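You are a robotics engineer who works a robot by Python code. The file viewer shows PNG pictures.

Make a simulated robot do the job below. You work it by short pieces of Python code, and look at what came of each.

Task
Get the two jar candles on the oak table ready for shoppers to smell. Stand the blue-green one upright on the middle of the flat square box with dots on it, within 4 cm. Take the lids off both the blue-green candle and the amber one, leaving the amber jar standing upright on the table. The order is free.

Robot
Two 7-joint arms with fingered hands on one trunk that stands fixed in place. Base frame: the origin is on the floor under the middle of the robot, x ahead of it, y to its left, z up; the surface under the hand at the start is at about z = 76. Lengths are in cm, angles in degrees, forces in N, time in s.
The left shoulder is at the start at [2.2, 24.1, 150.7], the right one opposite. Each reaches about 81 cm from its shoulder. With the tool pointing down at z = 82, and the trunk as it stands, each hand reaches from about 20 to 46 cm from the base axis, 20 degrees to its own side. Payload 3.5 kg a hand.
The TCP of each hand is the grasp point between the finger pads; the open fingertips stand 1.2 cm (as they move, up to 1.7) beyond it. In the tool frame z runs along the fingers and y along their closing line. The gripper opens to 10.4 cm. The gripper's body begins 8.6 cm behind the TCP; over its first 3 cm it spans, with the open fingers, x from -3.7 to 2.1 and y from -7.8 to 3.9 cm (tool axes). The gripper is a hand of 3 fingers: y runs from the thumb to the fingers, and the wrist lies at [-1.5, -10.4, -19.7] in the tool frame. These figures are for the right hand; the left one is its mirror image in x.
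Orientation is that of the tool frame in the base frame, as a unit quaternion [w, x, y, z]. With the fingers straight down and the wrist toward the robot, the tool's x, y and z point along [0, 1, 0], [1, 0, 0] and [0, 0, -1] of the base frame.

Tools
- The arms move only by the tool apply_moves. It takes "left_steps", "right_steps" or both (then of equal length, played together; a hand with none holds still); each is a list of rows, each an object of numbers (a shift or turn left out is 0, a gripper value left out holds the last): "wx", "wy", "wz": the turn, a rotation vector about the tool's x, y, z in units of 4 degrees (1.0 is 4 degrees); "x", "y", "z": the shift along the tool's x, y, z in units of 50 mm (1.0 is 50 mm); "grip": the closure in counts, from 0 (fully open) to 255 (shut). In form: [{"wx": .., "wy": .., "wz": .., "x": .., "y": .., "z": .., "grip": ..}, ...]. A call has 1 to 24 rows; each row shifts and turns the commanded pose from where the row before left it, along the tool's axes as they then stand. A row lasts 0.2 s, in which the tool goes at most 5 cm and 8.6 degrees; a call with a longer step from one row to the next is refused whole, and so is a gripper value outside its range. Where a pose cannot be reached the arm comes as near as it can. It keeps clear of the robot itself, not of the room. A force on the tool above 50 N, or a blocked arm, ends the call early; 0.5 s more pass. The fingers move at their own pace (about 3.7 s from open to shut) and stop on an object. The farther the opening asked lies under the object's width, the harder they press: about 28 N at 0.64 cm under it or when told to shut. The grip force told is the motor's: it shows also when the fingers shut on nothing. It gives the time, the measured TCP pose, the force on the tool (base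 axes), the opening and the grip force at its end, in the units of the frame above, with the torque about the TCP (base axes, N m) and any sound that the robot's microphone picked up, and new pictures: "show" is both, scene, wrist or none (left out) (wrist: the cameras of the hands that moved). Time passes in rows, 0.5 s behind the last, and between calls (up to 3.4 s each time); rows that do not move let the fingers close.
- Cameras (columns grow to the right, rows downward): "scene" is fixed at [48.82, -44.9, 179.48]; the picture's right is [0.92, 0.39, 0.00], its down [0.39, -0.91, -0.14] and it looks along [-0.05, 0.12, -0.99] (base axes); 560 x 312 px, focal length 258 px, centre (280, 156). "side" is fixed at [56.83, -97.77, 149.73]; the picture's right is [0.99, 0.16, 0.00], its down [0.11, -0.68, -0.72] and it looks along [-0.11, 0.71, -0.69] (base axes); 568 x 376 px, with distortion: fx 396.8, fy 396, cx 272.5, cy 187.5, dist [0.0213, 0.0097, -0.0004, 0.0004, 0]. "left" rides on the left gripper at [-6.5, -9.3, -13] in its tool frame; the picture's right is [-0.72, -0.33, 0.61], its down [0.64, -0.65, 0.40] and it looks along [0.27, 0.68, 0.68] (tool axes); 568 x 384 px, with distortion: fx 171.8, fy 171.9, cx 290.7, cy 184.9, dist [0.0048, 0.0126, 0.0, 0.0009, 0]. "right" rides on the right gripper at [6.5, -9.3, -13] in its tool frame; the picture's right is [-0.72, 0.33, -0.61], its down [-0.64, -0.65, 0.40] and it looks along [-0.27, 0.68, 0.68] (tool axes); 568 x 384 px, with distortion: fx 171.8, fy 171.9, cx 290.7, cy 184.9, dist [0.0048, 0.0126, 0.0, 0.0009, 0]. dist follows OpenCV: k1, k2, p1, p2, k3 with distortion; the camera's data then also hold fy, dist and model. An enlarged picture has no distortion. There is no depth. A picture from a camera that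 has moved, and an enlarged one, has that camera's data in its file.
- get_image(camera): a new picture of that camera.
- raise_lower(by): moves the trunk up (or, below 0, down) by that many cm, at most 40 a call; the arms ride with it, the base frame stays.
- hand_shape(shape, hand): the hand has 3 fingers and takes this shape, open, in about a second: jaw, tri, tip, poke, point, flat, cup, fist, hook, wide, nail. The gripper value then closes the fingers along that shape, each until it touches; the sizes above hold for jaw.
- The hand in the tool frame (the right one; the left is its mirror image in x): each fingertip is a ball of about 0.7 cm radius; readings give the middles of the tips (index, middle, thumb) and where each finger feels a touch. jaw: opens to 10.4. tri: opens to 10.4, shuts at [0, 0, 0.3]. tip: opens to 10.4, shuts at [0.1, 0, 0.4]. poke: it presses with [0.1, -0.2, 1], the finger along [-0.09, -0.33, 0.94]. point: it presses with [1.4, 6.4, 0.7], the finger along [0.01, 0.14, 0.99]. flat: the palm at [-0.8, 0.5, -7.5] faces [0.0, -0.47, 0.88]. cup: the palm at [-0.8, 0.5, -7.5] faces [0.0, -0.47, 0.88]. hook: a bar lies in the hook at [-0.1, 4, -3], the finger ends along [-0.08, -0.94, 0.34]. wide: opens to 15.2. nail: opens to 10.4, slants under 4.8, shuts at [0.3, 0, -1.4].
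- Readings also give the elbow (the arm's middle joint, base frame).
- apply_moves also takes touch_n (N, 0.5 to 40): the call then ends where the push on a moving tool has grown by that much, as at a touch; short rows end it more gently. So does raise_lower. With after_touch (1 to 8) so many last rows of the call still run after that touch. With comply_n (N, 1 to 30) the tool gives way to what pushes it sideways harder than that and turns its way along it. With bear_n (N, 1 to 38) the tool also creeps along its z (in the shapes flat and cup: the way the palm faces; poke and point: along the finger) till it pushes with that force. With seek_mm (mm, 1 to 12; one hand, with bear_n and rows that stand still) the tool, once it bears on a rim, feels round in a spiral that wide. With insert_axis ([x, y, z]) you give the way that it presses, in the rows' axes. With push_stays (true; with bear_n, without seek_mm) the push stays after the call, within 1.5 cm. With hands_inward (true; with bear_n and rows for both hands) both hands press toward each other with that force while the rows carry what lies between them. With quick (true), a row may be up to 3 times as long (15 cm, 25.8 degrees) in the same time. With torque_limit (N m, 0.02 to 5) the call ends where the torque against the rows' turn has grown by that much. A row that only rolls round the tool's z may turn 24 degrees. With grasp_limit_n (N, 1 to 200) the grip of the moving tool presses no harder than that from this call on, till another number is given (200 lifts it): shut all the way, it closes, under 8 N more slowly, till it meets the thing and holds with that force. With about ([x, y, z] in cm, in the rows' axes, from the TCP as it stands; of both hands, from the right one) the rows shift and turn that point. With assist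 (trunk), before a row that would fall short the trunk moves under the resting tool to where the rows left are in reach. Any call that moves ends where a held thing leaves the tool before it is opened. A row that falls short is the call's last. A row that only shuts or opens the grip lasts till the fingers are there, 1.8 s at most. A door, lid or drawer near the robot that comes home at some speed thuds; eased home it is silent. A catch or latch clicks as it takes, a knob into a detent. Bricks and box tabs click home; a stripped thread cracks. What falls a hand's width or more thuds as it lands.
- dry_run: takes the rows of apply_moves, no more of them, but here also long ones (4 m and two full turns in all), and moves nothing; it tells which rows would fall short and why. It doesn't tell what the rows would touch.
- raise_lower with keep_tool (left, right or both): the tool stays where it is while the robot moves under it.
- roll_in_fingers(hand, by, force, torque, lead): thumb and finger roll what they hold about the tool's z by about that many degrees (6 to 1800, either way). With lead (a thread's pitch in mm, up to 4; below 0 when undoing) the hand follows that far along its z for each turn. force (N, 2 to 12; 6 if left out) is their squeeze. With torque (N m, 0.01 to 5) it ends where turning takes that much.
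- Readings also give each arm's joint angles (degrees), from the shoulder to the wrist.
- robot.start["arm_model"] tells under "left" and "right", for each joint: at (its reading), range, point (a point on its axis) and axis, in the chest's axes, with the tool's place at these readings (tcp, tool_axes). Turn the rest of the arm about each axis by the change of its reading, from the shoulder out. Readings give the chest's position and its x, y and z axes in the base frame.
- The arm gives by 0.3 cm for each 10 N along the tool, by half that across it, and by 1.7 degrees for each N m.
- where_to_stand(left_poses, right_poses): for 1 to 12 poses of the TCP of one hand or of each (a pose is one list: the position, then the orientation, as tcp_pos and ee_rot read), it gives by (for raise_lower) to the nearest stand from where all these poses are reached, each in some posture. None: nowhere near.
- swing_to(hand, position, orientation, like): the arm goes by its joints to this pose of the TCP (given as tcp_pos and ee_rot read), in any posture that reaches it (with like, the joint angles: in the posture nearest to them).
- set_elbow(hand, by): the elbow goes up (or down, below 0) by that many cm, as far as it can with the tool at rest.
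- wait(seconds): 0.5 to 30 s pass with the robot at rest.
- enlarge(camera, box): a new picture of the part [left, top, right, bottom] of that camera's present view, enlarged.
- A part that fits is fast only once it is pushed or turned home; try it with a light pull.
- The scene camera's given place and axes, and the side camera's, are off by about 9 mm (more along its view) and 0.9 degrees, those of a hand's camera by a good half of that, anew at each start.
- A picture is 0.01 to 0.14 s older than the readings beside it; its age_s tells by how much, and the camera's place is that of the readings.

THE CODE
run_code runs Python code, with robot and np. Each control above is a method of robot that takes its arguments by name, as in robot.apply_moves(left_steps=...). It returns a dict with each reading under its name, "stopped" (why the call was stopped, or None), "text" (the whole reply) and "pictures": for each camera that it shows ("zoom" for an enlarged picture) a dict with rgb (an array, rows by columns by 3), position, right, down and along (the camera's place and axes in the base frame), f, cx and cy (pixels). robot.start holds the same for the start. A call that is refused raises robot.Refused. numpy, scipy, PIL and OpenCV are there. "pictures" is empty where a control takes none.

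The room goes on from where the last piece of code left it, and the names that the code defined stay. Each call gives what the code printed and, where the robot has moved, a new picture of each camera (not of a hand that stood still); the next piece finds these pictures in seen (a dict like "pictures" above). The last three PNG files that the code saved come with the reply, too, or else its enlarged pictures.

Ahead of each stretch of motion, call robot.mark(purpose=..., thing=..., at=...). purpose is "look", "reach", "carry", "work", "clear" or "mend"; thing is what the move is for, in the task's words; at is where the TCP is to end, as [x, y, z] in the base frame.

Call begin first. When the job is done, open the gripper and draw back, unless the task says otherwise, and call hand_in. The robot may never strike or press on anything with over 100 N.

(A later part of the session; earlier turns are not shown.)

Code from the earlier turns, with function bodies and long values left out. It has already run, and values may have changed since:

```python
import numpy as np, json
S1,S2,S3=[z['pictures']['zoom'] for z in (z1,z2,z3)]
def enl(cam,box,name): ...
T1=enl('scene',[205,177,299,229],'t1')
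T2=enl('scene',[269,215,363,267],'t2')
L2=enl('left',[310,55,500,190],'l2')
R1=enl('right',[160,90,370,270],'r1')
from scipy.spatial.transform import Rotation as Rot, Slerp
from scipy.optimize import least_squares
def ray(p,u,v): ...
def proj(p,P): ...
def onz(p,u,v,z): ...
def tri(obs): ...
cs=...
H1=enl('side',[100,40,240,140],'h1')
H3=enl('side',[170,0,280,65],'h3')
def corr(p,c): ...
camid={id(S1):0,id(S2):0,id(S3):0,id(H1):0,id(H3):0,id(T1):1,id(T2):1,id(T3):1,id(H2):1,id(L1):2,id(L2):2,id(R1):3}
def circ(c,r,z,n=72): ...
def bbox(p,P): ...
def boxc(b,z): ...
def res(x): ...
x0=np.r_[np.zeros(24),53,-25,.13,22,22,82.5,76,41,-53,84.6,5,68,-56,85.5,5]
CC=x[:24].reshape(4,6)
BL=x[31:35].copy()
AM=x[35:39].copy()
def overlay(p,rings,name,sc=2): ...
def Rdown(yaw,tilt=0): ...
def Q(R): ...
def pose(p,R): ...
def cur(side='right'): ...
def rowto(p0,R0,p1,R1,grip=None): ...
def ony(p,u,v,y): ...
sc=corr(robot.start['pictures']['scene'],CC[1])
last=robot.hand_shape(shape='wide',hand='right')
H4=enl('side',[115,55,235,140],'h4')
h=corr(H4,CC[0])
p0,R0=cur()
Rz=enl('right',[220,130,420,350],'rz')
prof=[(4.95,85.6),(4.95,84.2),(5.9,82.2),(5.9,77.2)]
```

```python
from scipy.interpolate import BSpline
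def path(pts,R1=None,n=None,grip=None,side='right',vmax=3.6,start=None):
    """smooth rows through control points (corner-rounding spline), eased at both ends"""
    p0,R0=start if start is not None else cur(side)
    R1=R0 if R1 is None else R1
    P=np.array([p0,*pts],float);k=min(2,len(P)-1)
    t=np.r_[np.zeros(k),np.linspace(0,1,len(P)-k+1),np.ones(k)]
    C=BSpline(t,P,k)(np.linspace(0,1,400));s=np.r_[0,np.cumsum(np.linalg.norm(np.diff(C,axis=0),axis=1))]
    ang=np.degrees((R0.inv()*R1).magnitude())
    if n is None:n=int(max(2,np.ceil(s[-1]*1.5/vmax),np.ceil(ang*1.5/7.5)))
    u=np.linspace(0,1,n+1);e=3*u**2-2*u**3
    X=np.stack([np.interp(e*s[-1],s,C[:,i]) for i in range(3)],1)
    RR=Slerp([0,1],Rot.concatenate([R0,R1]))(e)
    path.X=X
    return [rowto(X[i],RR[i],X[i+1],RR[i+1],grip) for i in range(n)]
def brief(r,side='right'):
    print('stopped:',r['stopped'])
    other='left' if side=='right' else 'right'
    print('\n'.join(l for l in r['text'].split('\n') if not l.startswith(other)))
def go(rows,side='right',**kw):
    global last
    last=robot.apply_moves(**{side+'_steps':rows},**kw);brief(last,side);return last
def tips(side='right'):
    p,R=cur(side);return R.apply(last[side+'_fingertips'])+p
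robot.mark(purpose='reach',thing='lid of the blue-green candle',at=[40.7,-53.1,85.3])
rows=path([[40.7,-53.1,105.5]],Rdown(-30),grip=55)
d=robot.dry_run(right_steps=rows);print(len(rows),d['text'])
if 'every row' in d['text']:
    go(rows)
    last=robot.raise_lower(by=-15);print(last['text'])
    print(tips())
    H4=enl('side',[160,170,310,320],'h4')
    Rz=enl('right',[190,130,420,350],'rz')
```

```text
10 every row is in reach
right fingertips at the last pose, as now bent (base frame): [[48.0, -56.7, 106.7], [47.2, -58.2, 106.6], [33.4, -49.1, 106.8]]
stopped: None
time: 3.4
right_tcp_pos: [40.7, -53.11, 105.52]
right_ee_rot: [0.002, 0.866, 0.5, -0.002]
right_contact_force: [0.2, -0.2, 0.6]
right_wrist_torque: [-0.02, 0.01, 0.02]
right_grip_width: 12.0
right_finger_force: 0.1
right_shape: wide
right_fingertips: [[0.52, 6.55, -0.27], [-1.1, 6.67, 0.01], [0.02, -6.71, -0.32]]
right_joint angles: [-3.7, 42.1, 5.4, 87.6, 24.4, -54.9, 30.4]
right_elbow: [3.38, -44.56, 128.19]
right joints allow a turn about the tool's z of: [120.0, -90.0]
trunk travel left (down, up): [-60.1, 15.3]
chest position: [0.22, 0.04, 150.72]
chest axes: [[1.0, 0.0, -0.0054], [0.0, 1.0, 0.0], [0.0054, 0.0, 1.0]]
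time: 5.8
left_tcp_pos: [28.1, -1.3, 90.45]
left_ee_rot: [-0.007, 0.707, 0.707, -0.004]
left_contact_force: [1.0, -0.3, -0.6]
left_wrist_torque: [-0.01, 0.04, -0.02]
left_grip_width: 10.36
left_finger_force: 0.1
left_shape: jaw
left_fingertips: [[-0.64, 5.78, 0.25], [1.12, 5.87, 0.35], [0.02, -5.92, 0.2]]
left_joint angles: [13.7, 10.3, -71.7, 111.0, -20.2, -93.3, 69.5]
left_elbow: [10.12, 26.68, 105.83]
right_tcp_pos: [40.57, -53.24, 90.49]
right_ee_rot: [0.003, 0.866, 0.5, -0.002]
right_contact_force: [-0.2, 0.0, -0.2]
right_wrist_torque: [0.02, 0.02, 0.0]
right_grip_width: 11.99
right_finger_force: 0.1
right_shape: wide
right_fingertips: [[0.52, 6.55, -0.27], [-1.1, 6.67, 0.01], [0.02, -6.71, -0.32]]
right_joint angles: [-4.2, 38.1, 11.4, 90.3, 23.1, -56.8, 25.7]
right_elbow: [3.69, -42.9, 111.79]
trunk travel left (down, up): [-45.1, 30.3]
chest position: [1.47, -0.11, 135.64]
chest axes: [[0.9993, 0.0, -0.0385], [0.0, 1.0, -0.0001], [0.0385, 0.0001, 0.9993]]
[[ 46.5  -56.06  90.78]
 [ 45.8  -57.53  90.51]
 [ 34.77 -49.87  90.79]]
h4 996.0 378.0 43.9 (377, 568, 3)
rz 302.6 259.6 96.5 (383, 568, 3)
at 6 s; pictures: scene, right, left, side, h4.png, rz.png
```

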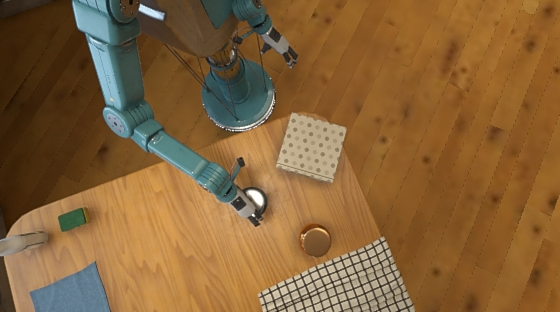

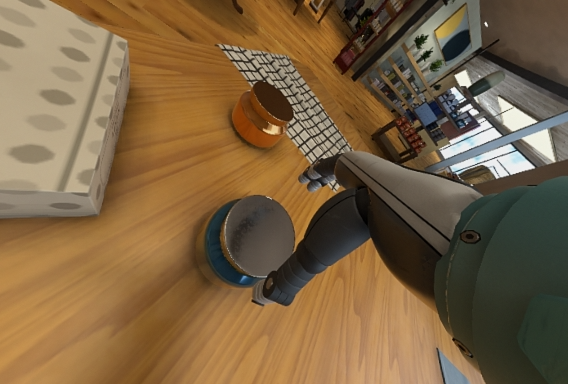

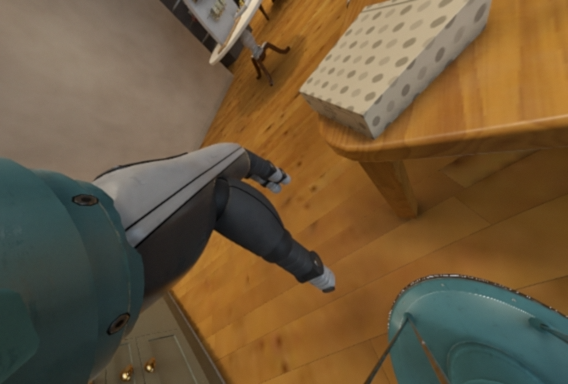

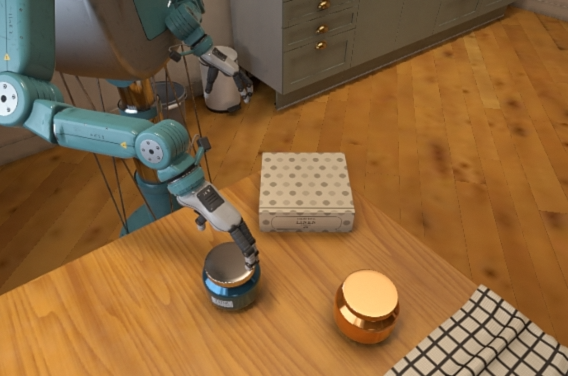

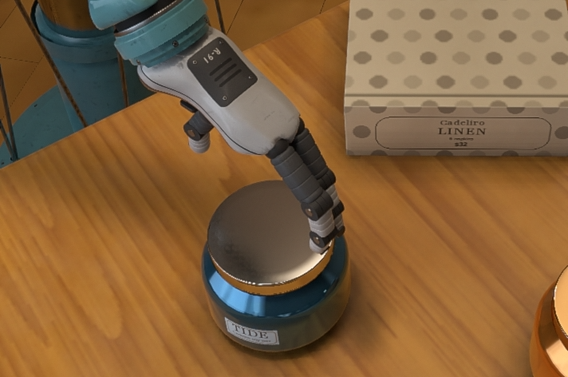

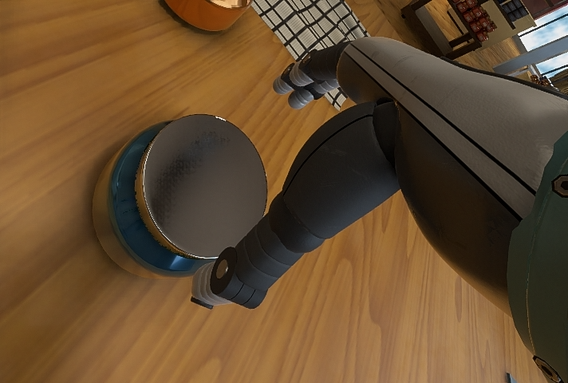

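```python
RB=enl('right',[185,180,320,310],'rb');RA=enl('right',[215,72,315,156],'ra');RF=enl('right',[280,140,360,205],'rf')
RB_pose=cur();RB_tips=tips();Rfull=seen['right'];Lfull=seen['left']
overlay(RB,[circ(BL,r,z) for r,z in prof]+[RB_tips],'o1')
overlay(RA,[circ(AM,r,z) for r,z in prof],'o2')
overlay(RF,[RB_tips],'o3');print(proj(RF,RB_tips),proj(RB,RB_tips),proj(corr(H4,CC[0]),RB_tips))
```

```text
rb 509.6 396.9 14.4 (383, 568, 3)
ra 788.3 401.7 515.2 (383, 568, 3)
rf 1014.1 111.4 264.5 (383, 568, 3)
[[198.56 206.3 ]
 [243.96 257.83]
 [-64.27 912.19]] [[440.7  -14.85]
 [463.51  11.05]
 [308.62 339.88]] [[334.28 230.03]
 [320.88 248.01]
 [200.06 146.98]]
at 6 s; pictures: o1.png, o2.png, o3.png
```

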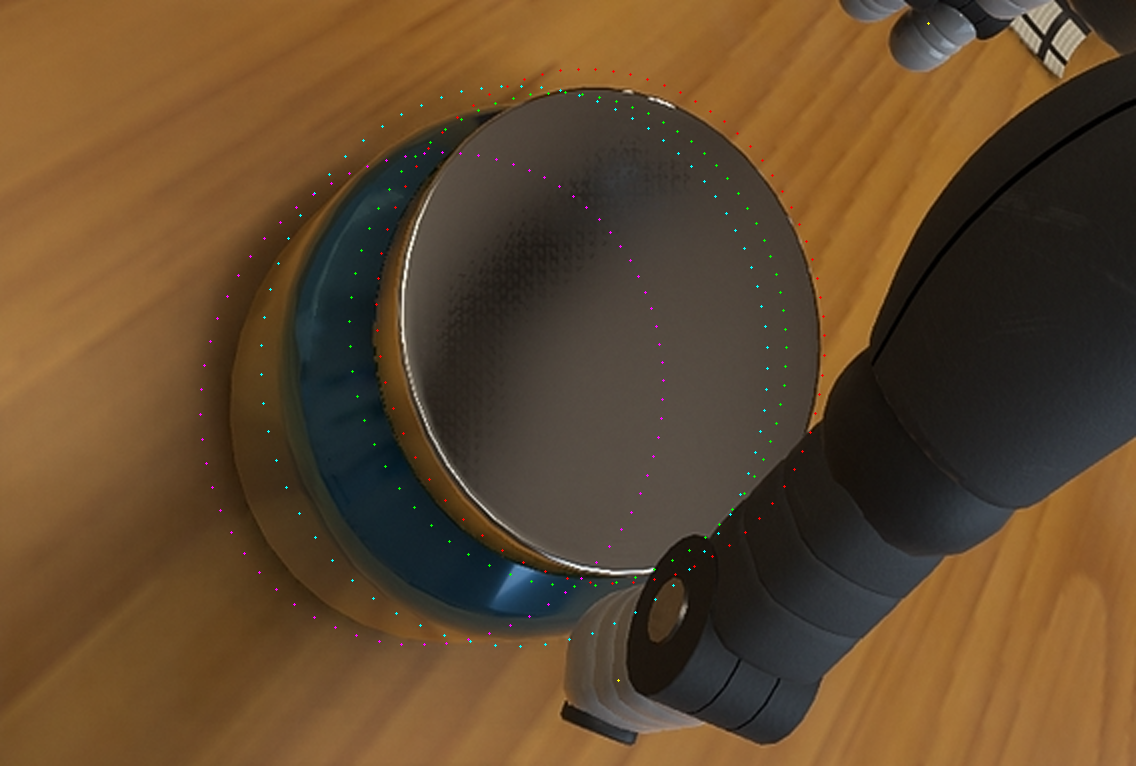

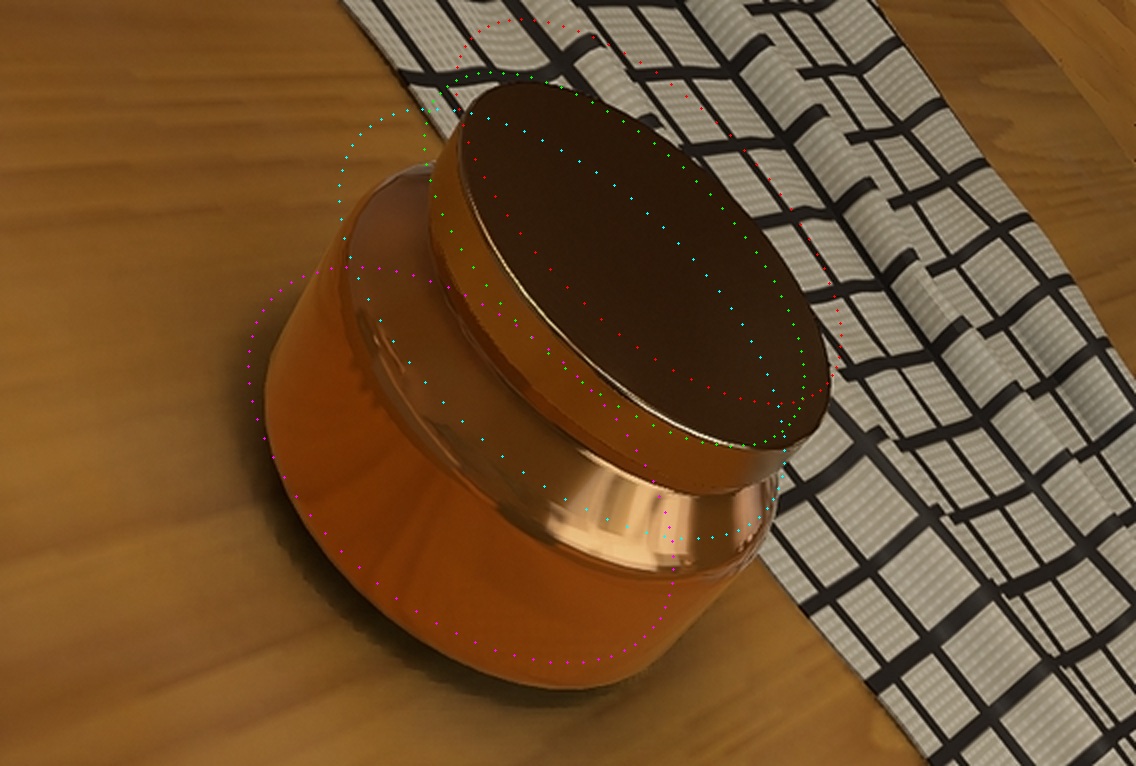

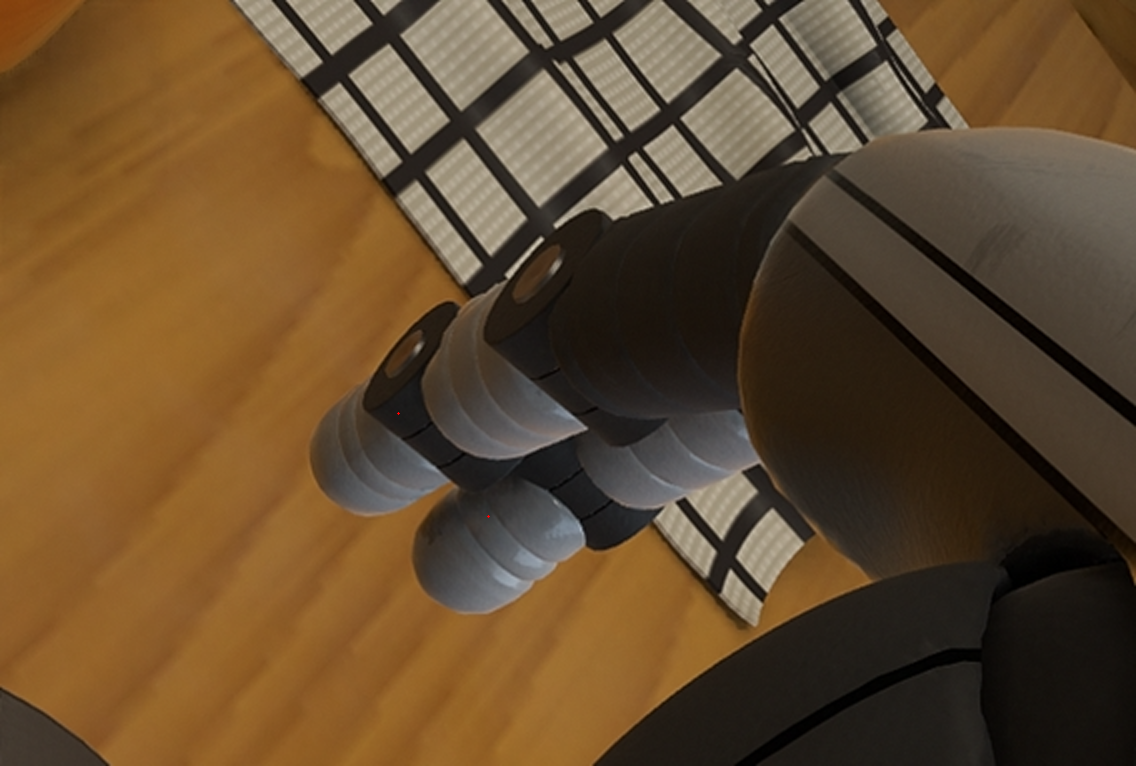

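```python
RX=enl('right',[0,10,190,230],'rx')
LX=enl('left',[285,0,505,150],'lx')
H6=enl('side',[185,205,285,280],'h6');print(proj(corr(H6,CC[0]),RB_tips))
```

```text
rx 305.8 516.3 302.9 (383, 568, 3)
lx 446.5 23.2 470.3 (383, 568, 3)
h6 1989.8 471.8 -88.0 (377, 568, 3)
[[384.45 283.84]
 [357.68 319.77]
 [116.31 117.94]]
at 6 s; pictures: rx.png, lx.png, h6.png
```

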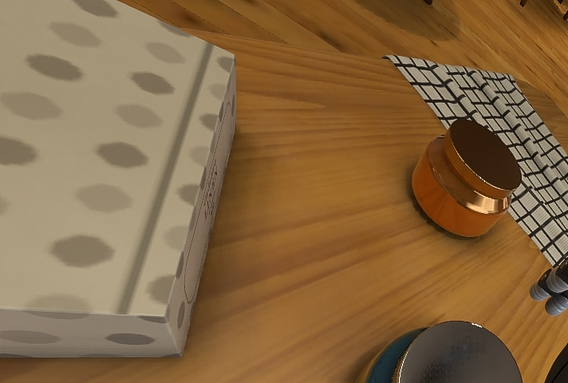

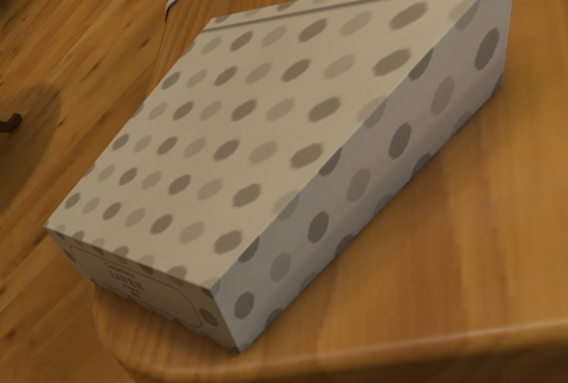

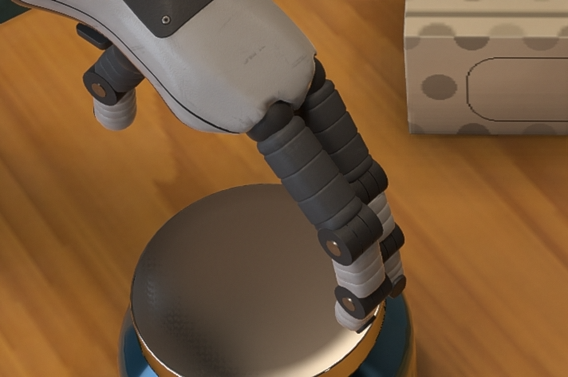

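```python
def corr2(p,c):
    M=np.stack([p['right'],p['down'],p['along']],1);q=dict(p)
    q['position']=np.array(p['position'])+M@c[:3]
    M2=M@Rot.from_rotvec(np.radians(c[3:6])).as_matrix()
    q['right'],q['down'],q['along']=M2.T
    return q
camid.update({id(RB):3,id(RA):3,id(RF):3,id(RX):3,id(LX):2,id(H6):0})
tipobs=[([21.65,-34.49,104.39],H1,210,302,3),([33.4,-35.51,104.18],H1,418,333,3),([22.42,-1.13,105.72],H3,154,246,3),([34.12,-1.77,105.65],H3,380,266,3),
 (RB_tips[0],RF,185,228,3),(RB_tips[1],RF,236,277,3),(RB_tips[2],RB,307,345,6),(RB_tips[2],H6,115,111,3),(RB_tips[1],H6,354,313,3)]
lidobs=[(0,S1,[162,66,363,231]),(0,T1,[189,75,353,241]),(1,S2,[200,53,409,234]),(1,T2,[200,78,370,254]),(0,RB,[200,44,410,287]),(1,RA,[230,41,415.5,224.5])]
def res2(x):
    cc=x[:24].reshape(4,6);r=[]
    for i in range(4):
        s=1 if i<2 else .55
        r+=list(cc[i,:3]/(np.array([.45,.45,.7])*s))+list(cc[i,3:]/(.55*s))
    P=lambda p:corr2(p,cc[camid[id(p)]])
    b=x[24:29];zt,z0=x[29:31]
    Ct=boxc(b,zt);Cb=boxc(b,z0)
    for X,c in zip(Ct,cs):
        for p,u,v in c:r+=list((proj(P(p),X)[0]-[u,v])/1.2)
    for X,p,u,v in [(Cb[3],S3,113,331),(Cb[2],S3,425,332),(Cb[3],L2,478,146),(Cb[3],R1,263,253),(Cb[0],L2,261,348),(Cb[0],R1,99,157),
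        (Ct[3],RX,166,317),(Cb[3],RX,182,356),(Ct[2],RX,235,55),(Ct[0],LX,211,290),(Cb[0],LX,240,352),(Ct[1],LX,45,227)]:
        r+=list((proj(P(p),X)[0]-[u,v])/1.5)
    for X,p,u,v,s in tipobs:
        r+=list((proj(P(p),np.array(X))[0]-[u,v])/s)
    J2=[x[31:35],x[35:39]]
    for j,p,bb in lidobs:
        J=J2[j];r+=list((bbox(P(p),circ(J,J[3],J[2]))-bb)/1.2)
    r.append((z0-76)/.7)
    return np.array(r)
sol=least_squares(res2,x0,loss='soft_l1');x=sol.x
print(sol.cost,x[:24].reshape(4,6),x[24:31],x[31:35],x[35:39],sep='\n')
print(np.sqrt(np.diag(np.linalg.inv(sol.jac.T@sol.jac)))[24:]);print(sol.fun[24:])
CC=x[:24].reshape(4,6);BL=x[31:35].copy();AM=x[35:39].copy();BOX=x[24:31].copy()
```

```text
19.3600919960112
[[ 0.33 -0.03 -0.2  -0.05 -0.4   0.81]
 [ 0.02 -0.   -0.11 -0.14 -0.22 -0.73]
 [-0.4  -0.08 -0.61  0.13 -0.11 -0.04]
 [ 0.13 -0.24 -1.01  0.54  0.03  0.36]]
[ 53.03 -25.03   0.14  21.91  21.91  82.98  76.17]
[ 40.77 -53.32  85.44   4.96]
[ 67.83 -56.26  85.47   4.99]
[0.1  0.11 0.   0.09 0.07 0.12 0.16 0.06 0.08 0.1  0.02 0.12 0.1  0.12 0.03]
[-0.34  0.43 -0.22  0.07  0.14  0.01  0.24 -0.17 -1.02  0.09 -0.4  -0.09 -0.17 -0.02  0.12 -1.2   0.11  0.73  0.13  0.18  0.05  0.39  0.45  0.19  0.1   0.2
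  0.11  0.08  0.68  0.92  0.77 -0.43  0.57 -0.09  0.44 -0.13 -0.55 -1.55 -1.04  0.31  0.49 -0.28 -0.23 -0.16 -0.52 -0.3  -0.17  0.52  0.19  0.24 -1.13 -0.46
  0.17  0.81 -0.59 -0.85  0.53 -0.72 -0.29 -0.82  0.16 -0.32 -0.29 -0.68  0.93  0.36 -1.39  0.21  0.75 -2.24  0.19  0.24  0.24 -0.41  0.39  0.07 -0.4   0.04
 -0.29 -0.68  0.21  0.26 -0.15 -0.06 -0.02  0.05  0.49  0.4  -0.17 -0.21 -0.04  0.17  0.17 -0.24 -0.29 -0.1   0.32  0.17  0.24]
at 6 s; pictures: none, as the robot has not moved
```

```python
RG=Rdown(-30)
def gp(J,R,z):return np.array([J[0],J[1],z])+R.apply([0.14,0,0])
PB=gp(BL,RG,85.1)
robot.mark(purpose='reach',thing='lid of the blue-green candle',at=list(PB))
r=go(path([PB],RG,n=5),touch_n=6)
if not r['stopped']:
    go([{'grip':255}],grasp_limit_n=14)
print(tips())
H6=enl('side',[175,215,295,320],'h6');Rz=enl('right',[190,130,420,350],'rz')
```

```text
stopped: None
time: 8.3
right_tcp_pos: [41.06, -53.04, 84.97]
right_ee_rot: [-0.001, 0.866, 0.499, 0.0]
right_contact_force: [0.2, -0.2, 0.0]
right_wrist_torque: [0.03, -0.02, 0.0]
right_grip_width: 11.99
right_finger_force: 0.0
right_shape: wide
right_fingertips: [[0.52, 6.55, -0.27], [-1.1, 6.67, 0.01], [0.02, -6.71, -0.32]]
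right_joint angles: [-0.7, 34.6, 7.8, 78.7, 21.3, -47.4, 23.3]
right_elbow: [5.02, -41.57, 110.94]
right joints allow a turn about the tool's z of: [110.0, -70.0]
trunk travel left (down, up): [-45.1, 30.3]
chest position: [1.5, -0.12, 135.63]
chest axes: [[0.9992, 0.0, -0.0387], [0.0, 1.0, 0.0], [0.0387, 0.0, 0.9992]]
stopped: None
time: 10.0
right_tcp_pos: [40.96, -53.17, 85.12]
right_ee_rot: [-0.002, 0.866, 0.499, 0.0]
right_contact_force: [1.2, -0.4, 1.1]
right_mean force: [0.07, -0.17, 0.66]
right_wrist_torque: [0.06, 0.11, -0.03]
right_grip_width: 9.34
right_finger_force: 14.0
right_shape: wide
right_fingertips: [[0.64, 5.3, 0.4], [-0.98, 5.33, 0.43], [-0.04, -5.82, 0.27]]
right_touch: [[0.61, 4.78, -0.13], [-0.93, 4.86, 0.43], [0.04, -5.13, 0.0]]
right_joint angles: [-0.6, 34.7, 7.8, 78.7, 21.5, -47.6, 23.2]
right_elbow: [5.02, -41.57, 110.94]
right joints allow a turn about the tool's z of: [110.0, -70.0]
trunk travel left (down, up): [-45.1, 30.3]
chest position: [1.49, -0.11, 135.64]
chest axes: [[0.9993, 0.0, -0.0386], [0.0, 1.0, -0.0001], [0.0386, 0.0001, 0.9993]]
[[ 45.87 -55.27  84.7 ]
 [ 45.08 -56.69  84.67]
 [ 35.9  -50.29  84.87]]
h6 1423.4 418.2 -98.7 (377, 568, 3)
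rz 302.6 259.6 96.5 (383, 568, 3)
at 10 s; pictures: scene, right, side, h6.png, rz.png
```

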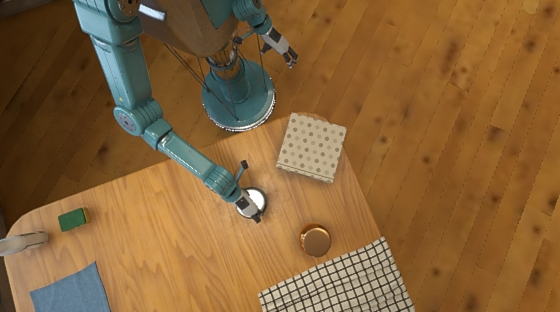

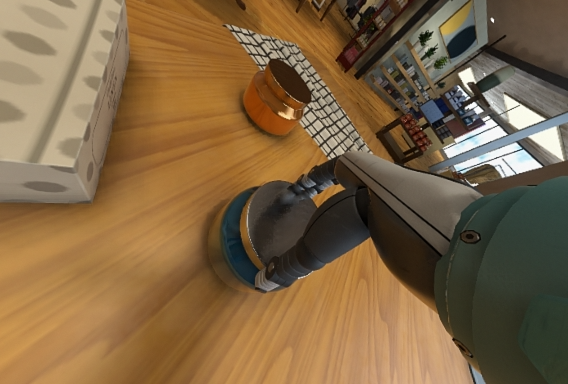

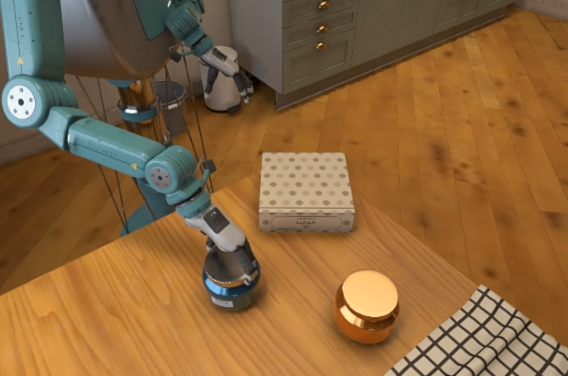

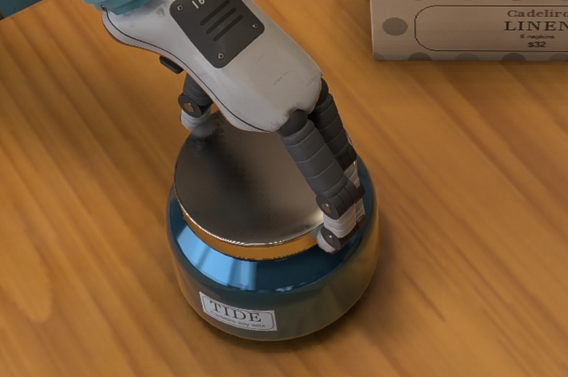

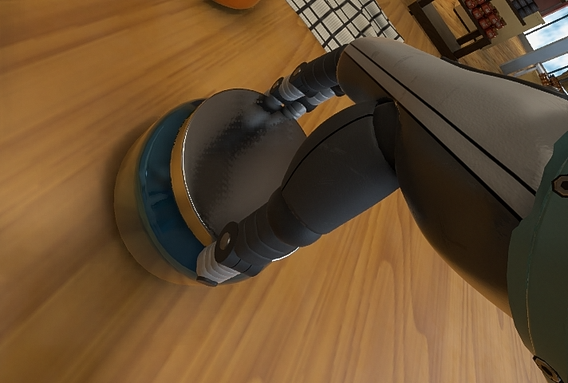

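```python
robot.mark(purpose='work',thing='lid of the blue-green candle',at=[40.9,-53.2,87.6])
go([{'z':-d/5} for d in (.2,.35,.5,.55,.55,.35)])
H6=enl('side',[175,215,295,320],'h6');Rz=enl('right',[190,130,420,350],'rz')
```

```text
stopped: stopped in row 6 (right hand): the held thing left the tool; the commanded pose is now the measured one
time: 11.7
right_tcp_pos: [41.01, -53.23, 87.54]
right_ee_rot: [-0.004, 0.866, 0.5, 0.002]
right_contact_force: [-0.4, 0.0, 0.4]
right_wrist_torque: [-0.02, -0.01, -0.01]
right_grip_width: 5.98
right_finger_force: 0.0
right_shape: wide
right_fingertips: [[0.54, 2.87, 0.41], [-1.16, 3.55, 0.38], [-0.06, -3.86, 0.45]]
right_joint angles: [-2.3, 36.4, 9.5, 84.0, 22.9, -51.7, 24.0]
right_elbow: [4.32, -42.14, 111.22]
right joints allow a turn about the tool's z of: [120.0, -80.0]
trunk travel left (down, up): [-45.1, 30.3]
chest position: [1.5, -0.11, 135.63]
chest axes: [[0.9993, 0.0, -0.0387], [0.0, 1.0, 0.0], [0.0387, 0.0, 0.9993]]
heard: pop
stopped in row 6 (right hand): the held thing left the tool; the commanded pose is now the measured one
h6 1423.4 418.2 -98.7 (377, 568, 3)
rz 302.6 259.6 96.5 (383, 568, 3)
at 12 s; pictures: scene, right, side, h6.png, rz.png
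```

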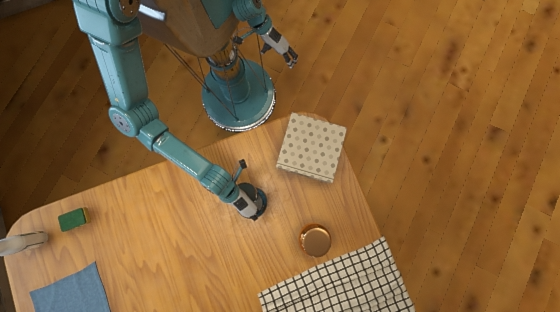

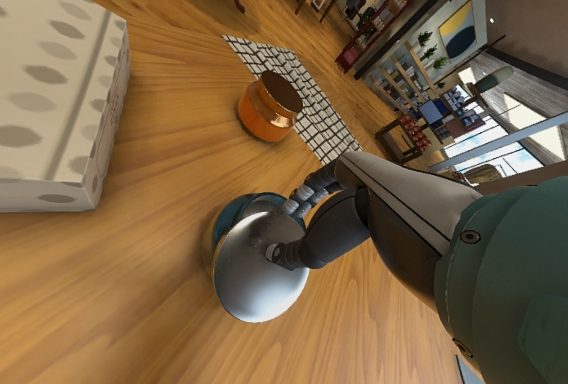

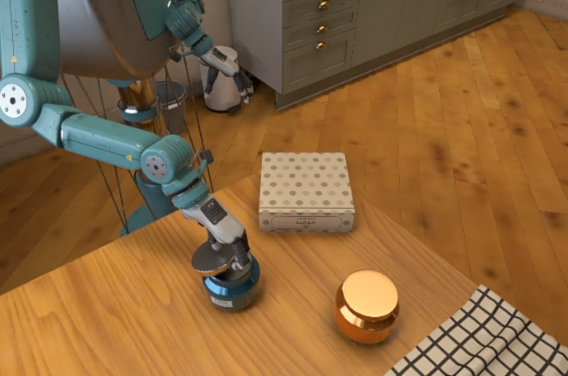

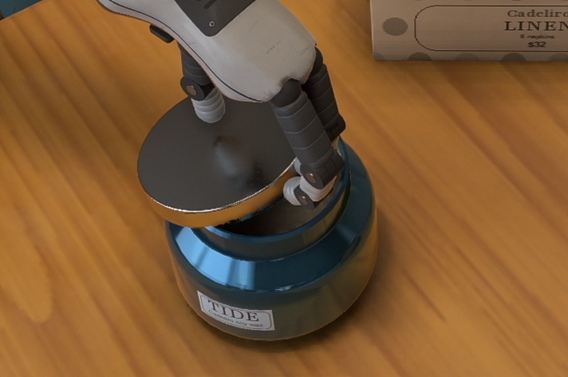

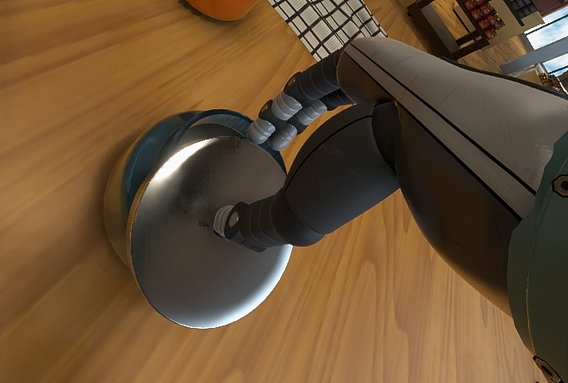

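```python
M1=enl('side',[178,228,278,315],'m1');M2=enl('right',[185,180,335,335],'m2');M3=enl('scene',[200,175,294,227],'m3')
print(tips(),proj(corr2(M2,CC[3]),tips()),proj(corr2(M1,CC[0]),tips()))
jar=[(4.7,85.25),(4.7,83.7),(5.9,82.0),(5.9,77.0)]
overlay(corr2(M1,CC[0]),[circ(BL,r,z) for r,z in jar],'o1')
overlay(corr2(M2,CC[3]),[circ(BL,r,z) for r,z in jar],'o2')
overlay(corr2(M3,CC[1]),[circ(BL,r,z) for r,z in jar],'o3')
```

```text
m1 1716.9 476.2 -175.4 (377, 568, 3)
m2 429.2 360.3 12.1 (383, 568, 3)
m3 1539.6 476.6 -112.1 (312, 560, 3)
[[ 43.77 -54.19  87.12]
 [ 43.5  -56.01  87.13]
 [ 37.64 -51.35  87.11]] [[360.01  49.04]
 [389.81  60.41]
 [311.93 189.  ]] [[349.11 146.55]
 [334.67 179.67]
 [231.22  80.38]]
at 14 s; pictures: o1.png, o2.png, o3.png
```

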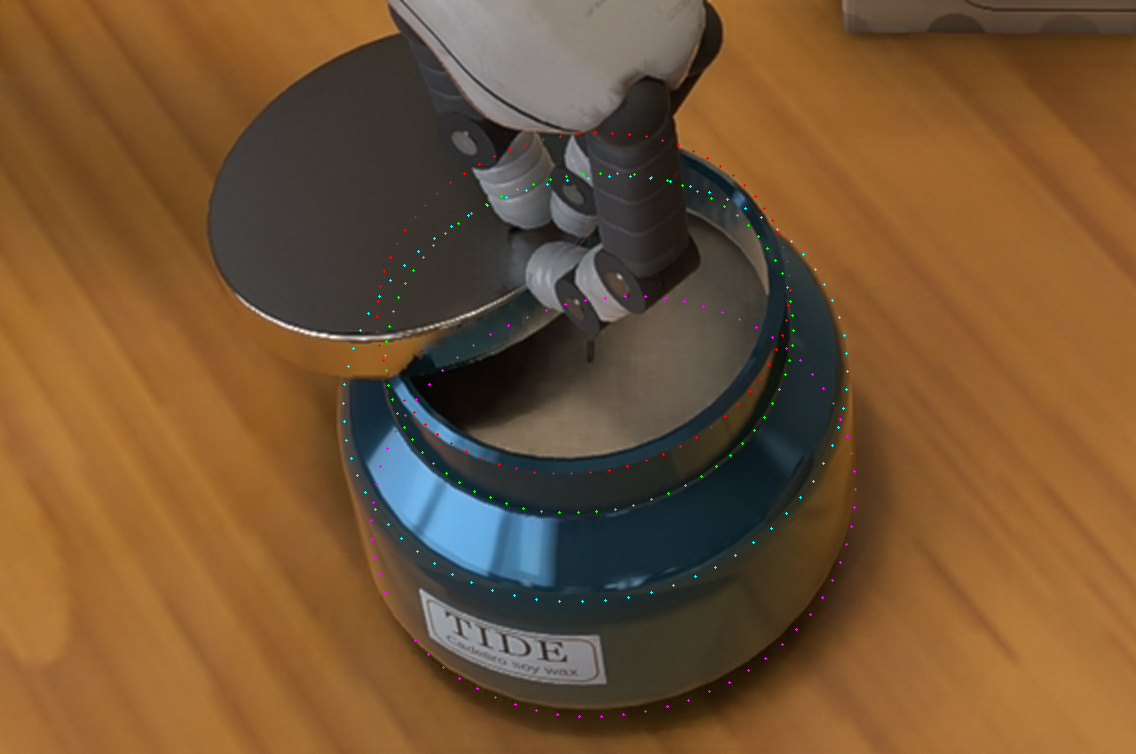

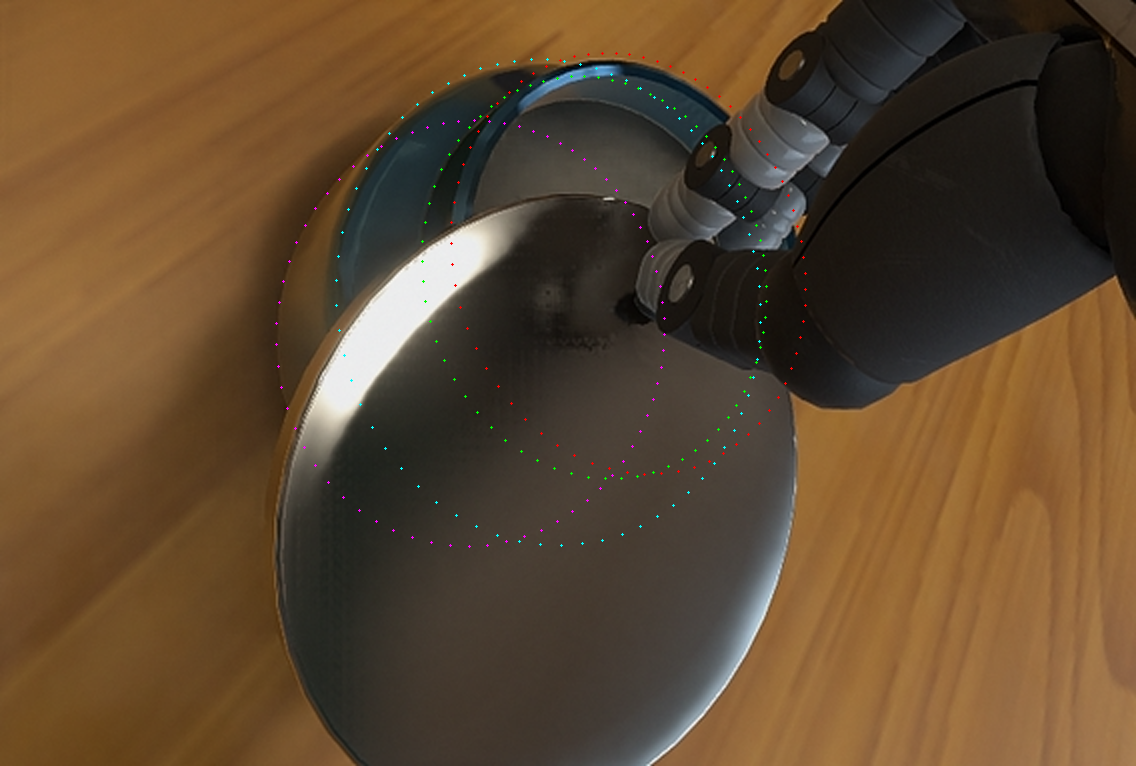

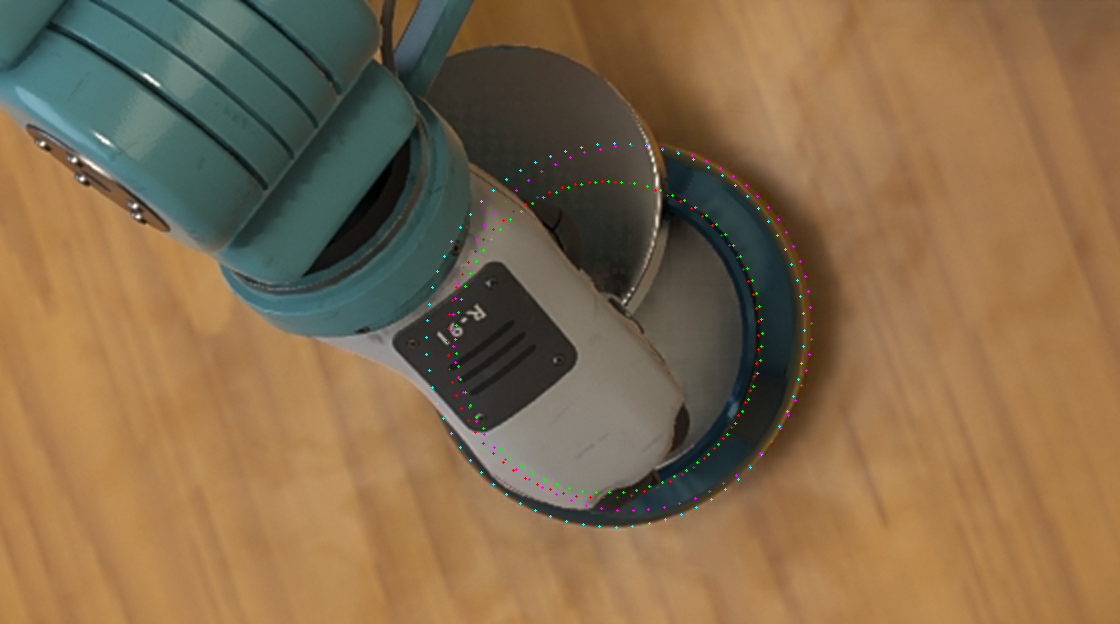

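```python
last=robot.wait(seconds=0.5);brief(last);print(tips())
M1=enl('side',[172,222,278,315],'m1');M2=enl('right',[185,180,345,355],'m2');M3=enl('scene',[200,173,294,225],'m3')
jar=[(4.7,85.2),(4.3,85.2),(4.7,83.7)]
overlay(corr2(M1,CC[0]),[tips()],'o1')
overlay(corr2(M2,CC[3]),[tips()],'o2')
overlay(corr2(M3,CC[1]),[tips()],'o3')
```

```text
stopped: None
time: 14.7
right_tcp_pos: [41.02, -53.23, 87.59]
right_ee_rot: [-0.004, 0.866, 0.5, 0.002]
right_contact_force: [0.0, 0.1, 1.9]
right_mean force: [0.39, 0.36, 1.17]
right_wrist_torque: [0.03, 0.03, 0.04]
right_grip_width: 0.35
right_finger_force: 6.5
right_shape: wide
right_fingertips: [[0.65, -0.34, 0.21], [-1.09, 0.18, 0.31], [0.01, -1.5, 0.2]]
right_touch: [-, -, [0.3, -1.5, 0.78]]
right_joint angles: [-2.3, 36.4, 9.5, 84.0, 23.0, -51.8, 24.0]
right_elbow: [4.32, -42.14, 111.22]
trunk travel left (down, up): [-45.1, 30.3]
chest position: [1.49, -0.11, 135.64]
chest axes: [[0.9993, 0.0, -0.0386], [0.0, 1.0, -0.0001], [0.0386, 0.0001, 0.9993]]
[[ 41.05 -52.5   87.39]
 [ 40.63 -54.26  87.27]
 [ 39.73 -52.47  87.4 ]]
m1 1607.4 476.0 -140.2 (377, 568, 3)
m2 382.0 340.9 10.7 (383, 568, 3)
m3 1539.6 476.6 -100.2 (312, 560, 3)
at 15 s; pictures: scene, right, side, o1.png, o2.png, o3.png
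```

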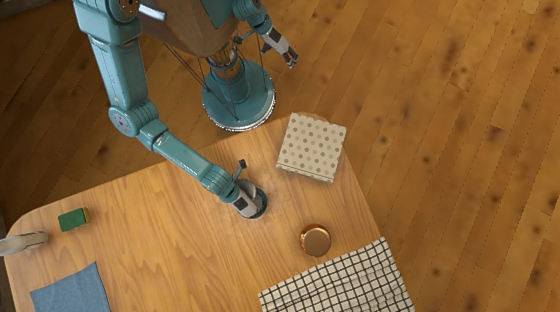

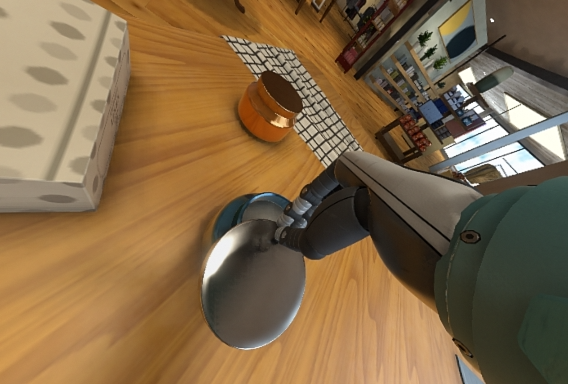

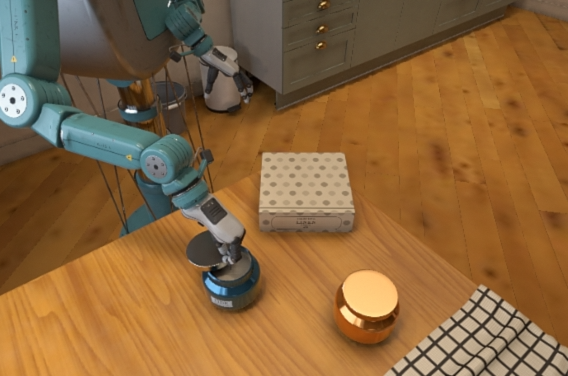

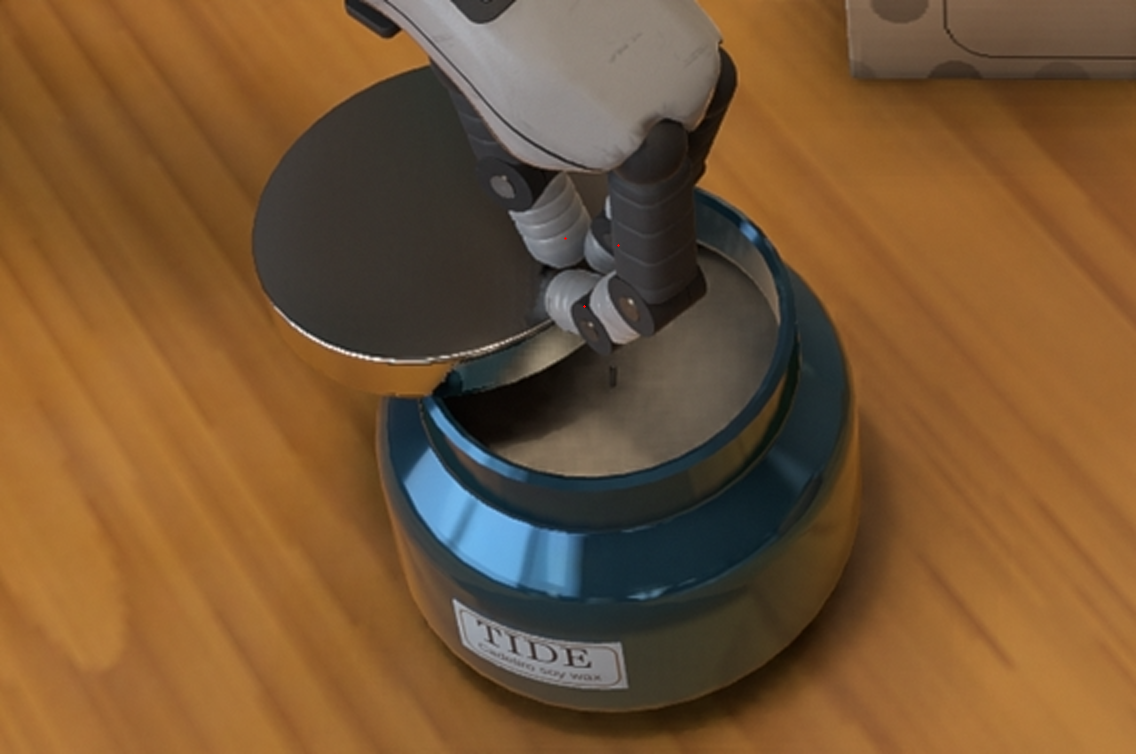

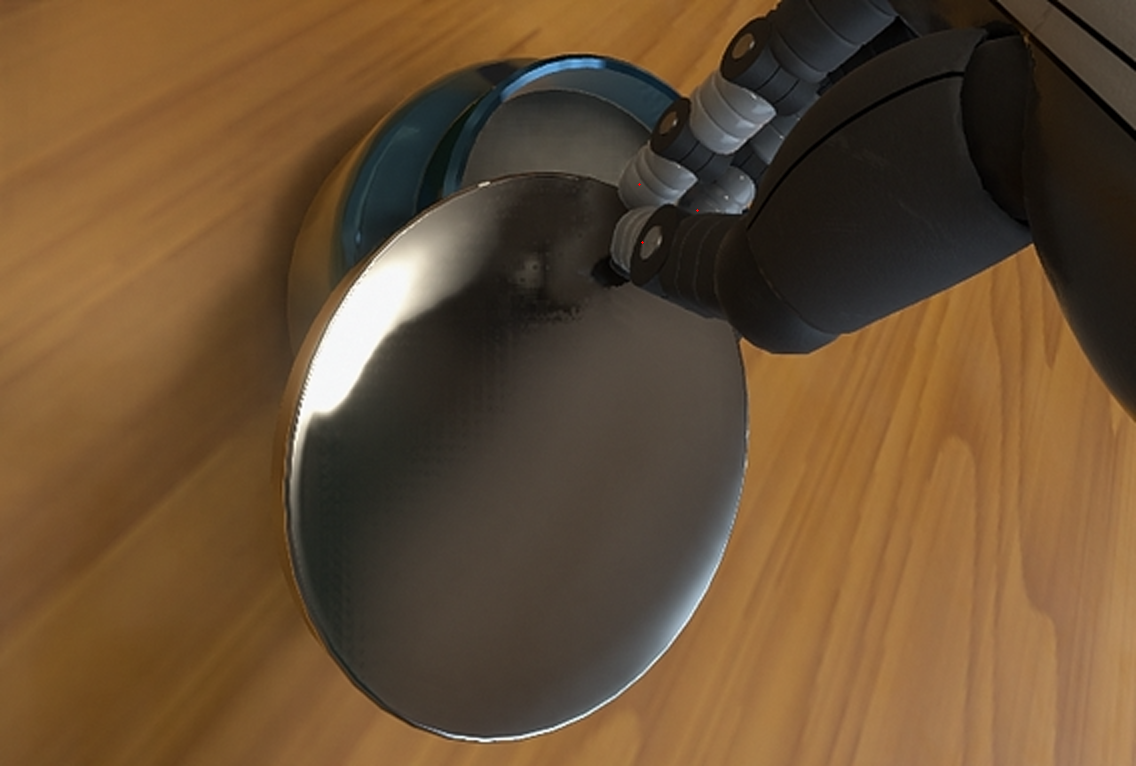

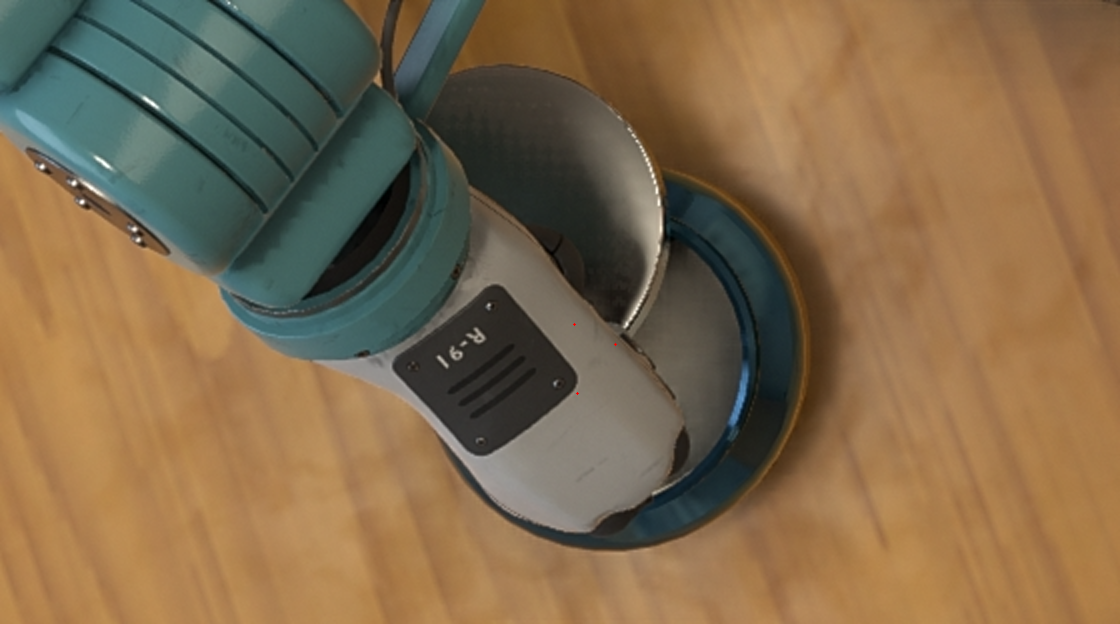

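```python
def disc(c,a,b,r=4.96,n=720,dz=0):
    R=Rot.from_rotvec(np.radians([a,b,0]));return R.apply(circ([0,0],r,dz,n))+c
def cdist(p,P,pts):
    U=proj(p,P);T=np.roll(U,-1,0)-np.roll(U,1,0);T/=np.linalg.norm(T,axis=1)[:,None];out=[]
    for q in pts:
        i=np.argmin(np.linalg.norm(U-q,axis=1));d=q-U[i];out.append(d[0]*T[i,1]-d[1]*T[i,0])
    return out
def fitdisc(obs,x0,r=4.96,level=False):
    def f(x):
        o=[]
        for p,pts in obs:o+=cdist(p,disc(x[:3],x[3],x[4],r),np.array(pts,float))
        if level:o+=[x[3]*100,x[4]*100]
        return np.array(o)
    s=least_squares(f,x0,diff_step=None,x_scale=[1,1,1,10,10]);print('fit',s.x,'rms',np.sqrt(np.mean(s.fun**2)));return s.x
h=lambda L:(np.array(L,float)+.5)/2-.5
LD=fitdisc([(corr2(M1,CC[0]),h([(425,67),(253,240),(272,302),(330,347),(410,361),(480,350),(548,322),(330,108)])),
 (corr2(M2,CC[3]),h([(540,173),(484,184),(297,410),(284,510),(310,620),(490,741),(585,717),(748,430),(610,183)])),
 (corr2(M3,CC[1]),h([(455,73),(510,65),(625,120),(664,210),(650,285),(625,328)]))],[36.5,-51,86.8,0,0])
RIM=fitdisc([(corr2(M1,CC[0]),h([(705,192),(760,235),(793,320),(745,430),(600,492),(470,463),(422,408)])),
 (corr2(M2,CC[3]),h([(590,55),(490,95),(446,190),(670,85)])),
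 (corr2(M3,CC[1]),h([(680,228),(757,340),(735,440),(660,507)]))],[40.8,-53.3,85.2,0,0],r=4.68,level=True)
p,R=cur();print('lid in tool',R.inv().apply(LD[:3]-p),'rim in tool',R.inv().apply(RIM[:3]-p),LD[:2]-RIM[:2])
overlay(corr2(M1,CC[0]),[disc(LD[:3],*LD[3:],n=72),disc(LD[:3],*LD[3:],n=72,dz=-1.45),circ(RIM,4.68,RIM[2]),circ(RIM,4.3,RIM[2]),circ(RIM,4.3,83.2)],'o1')
overlay(corr2(M2,CC[3]),[disc(LD[:3],*LD[3:],n=72),circ(RIM,4.68,RIM[2]),circ(RIM,4.3,RIM[2]),circ(RIM,4.3,83.2)],'o2')
```

```text
fit [ 36.36 -50.95  86.29  -2.47  -6.61] rms 0.7550938553587818
fit [ 40.68 -53.4   85.22   0.    -0.  ] rms 0.8063650337245338
lid in tool [-0.37 -5.17  1.32] rim in tool [-0.33 -0.2   2.36] [-4.32  2.44]
at 15 s; pictures: o1.png, o2.png
```

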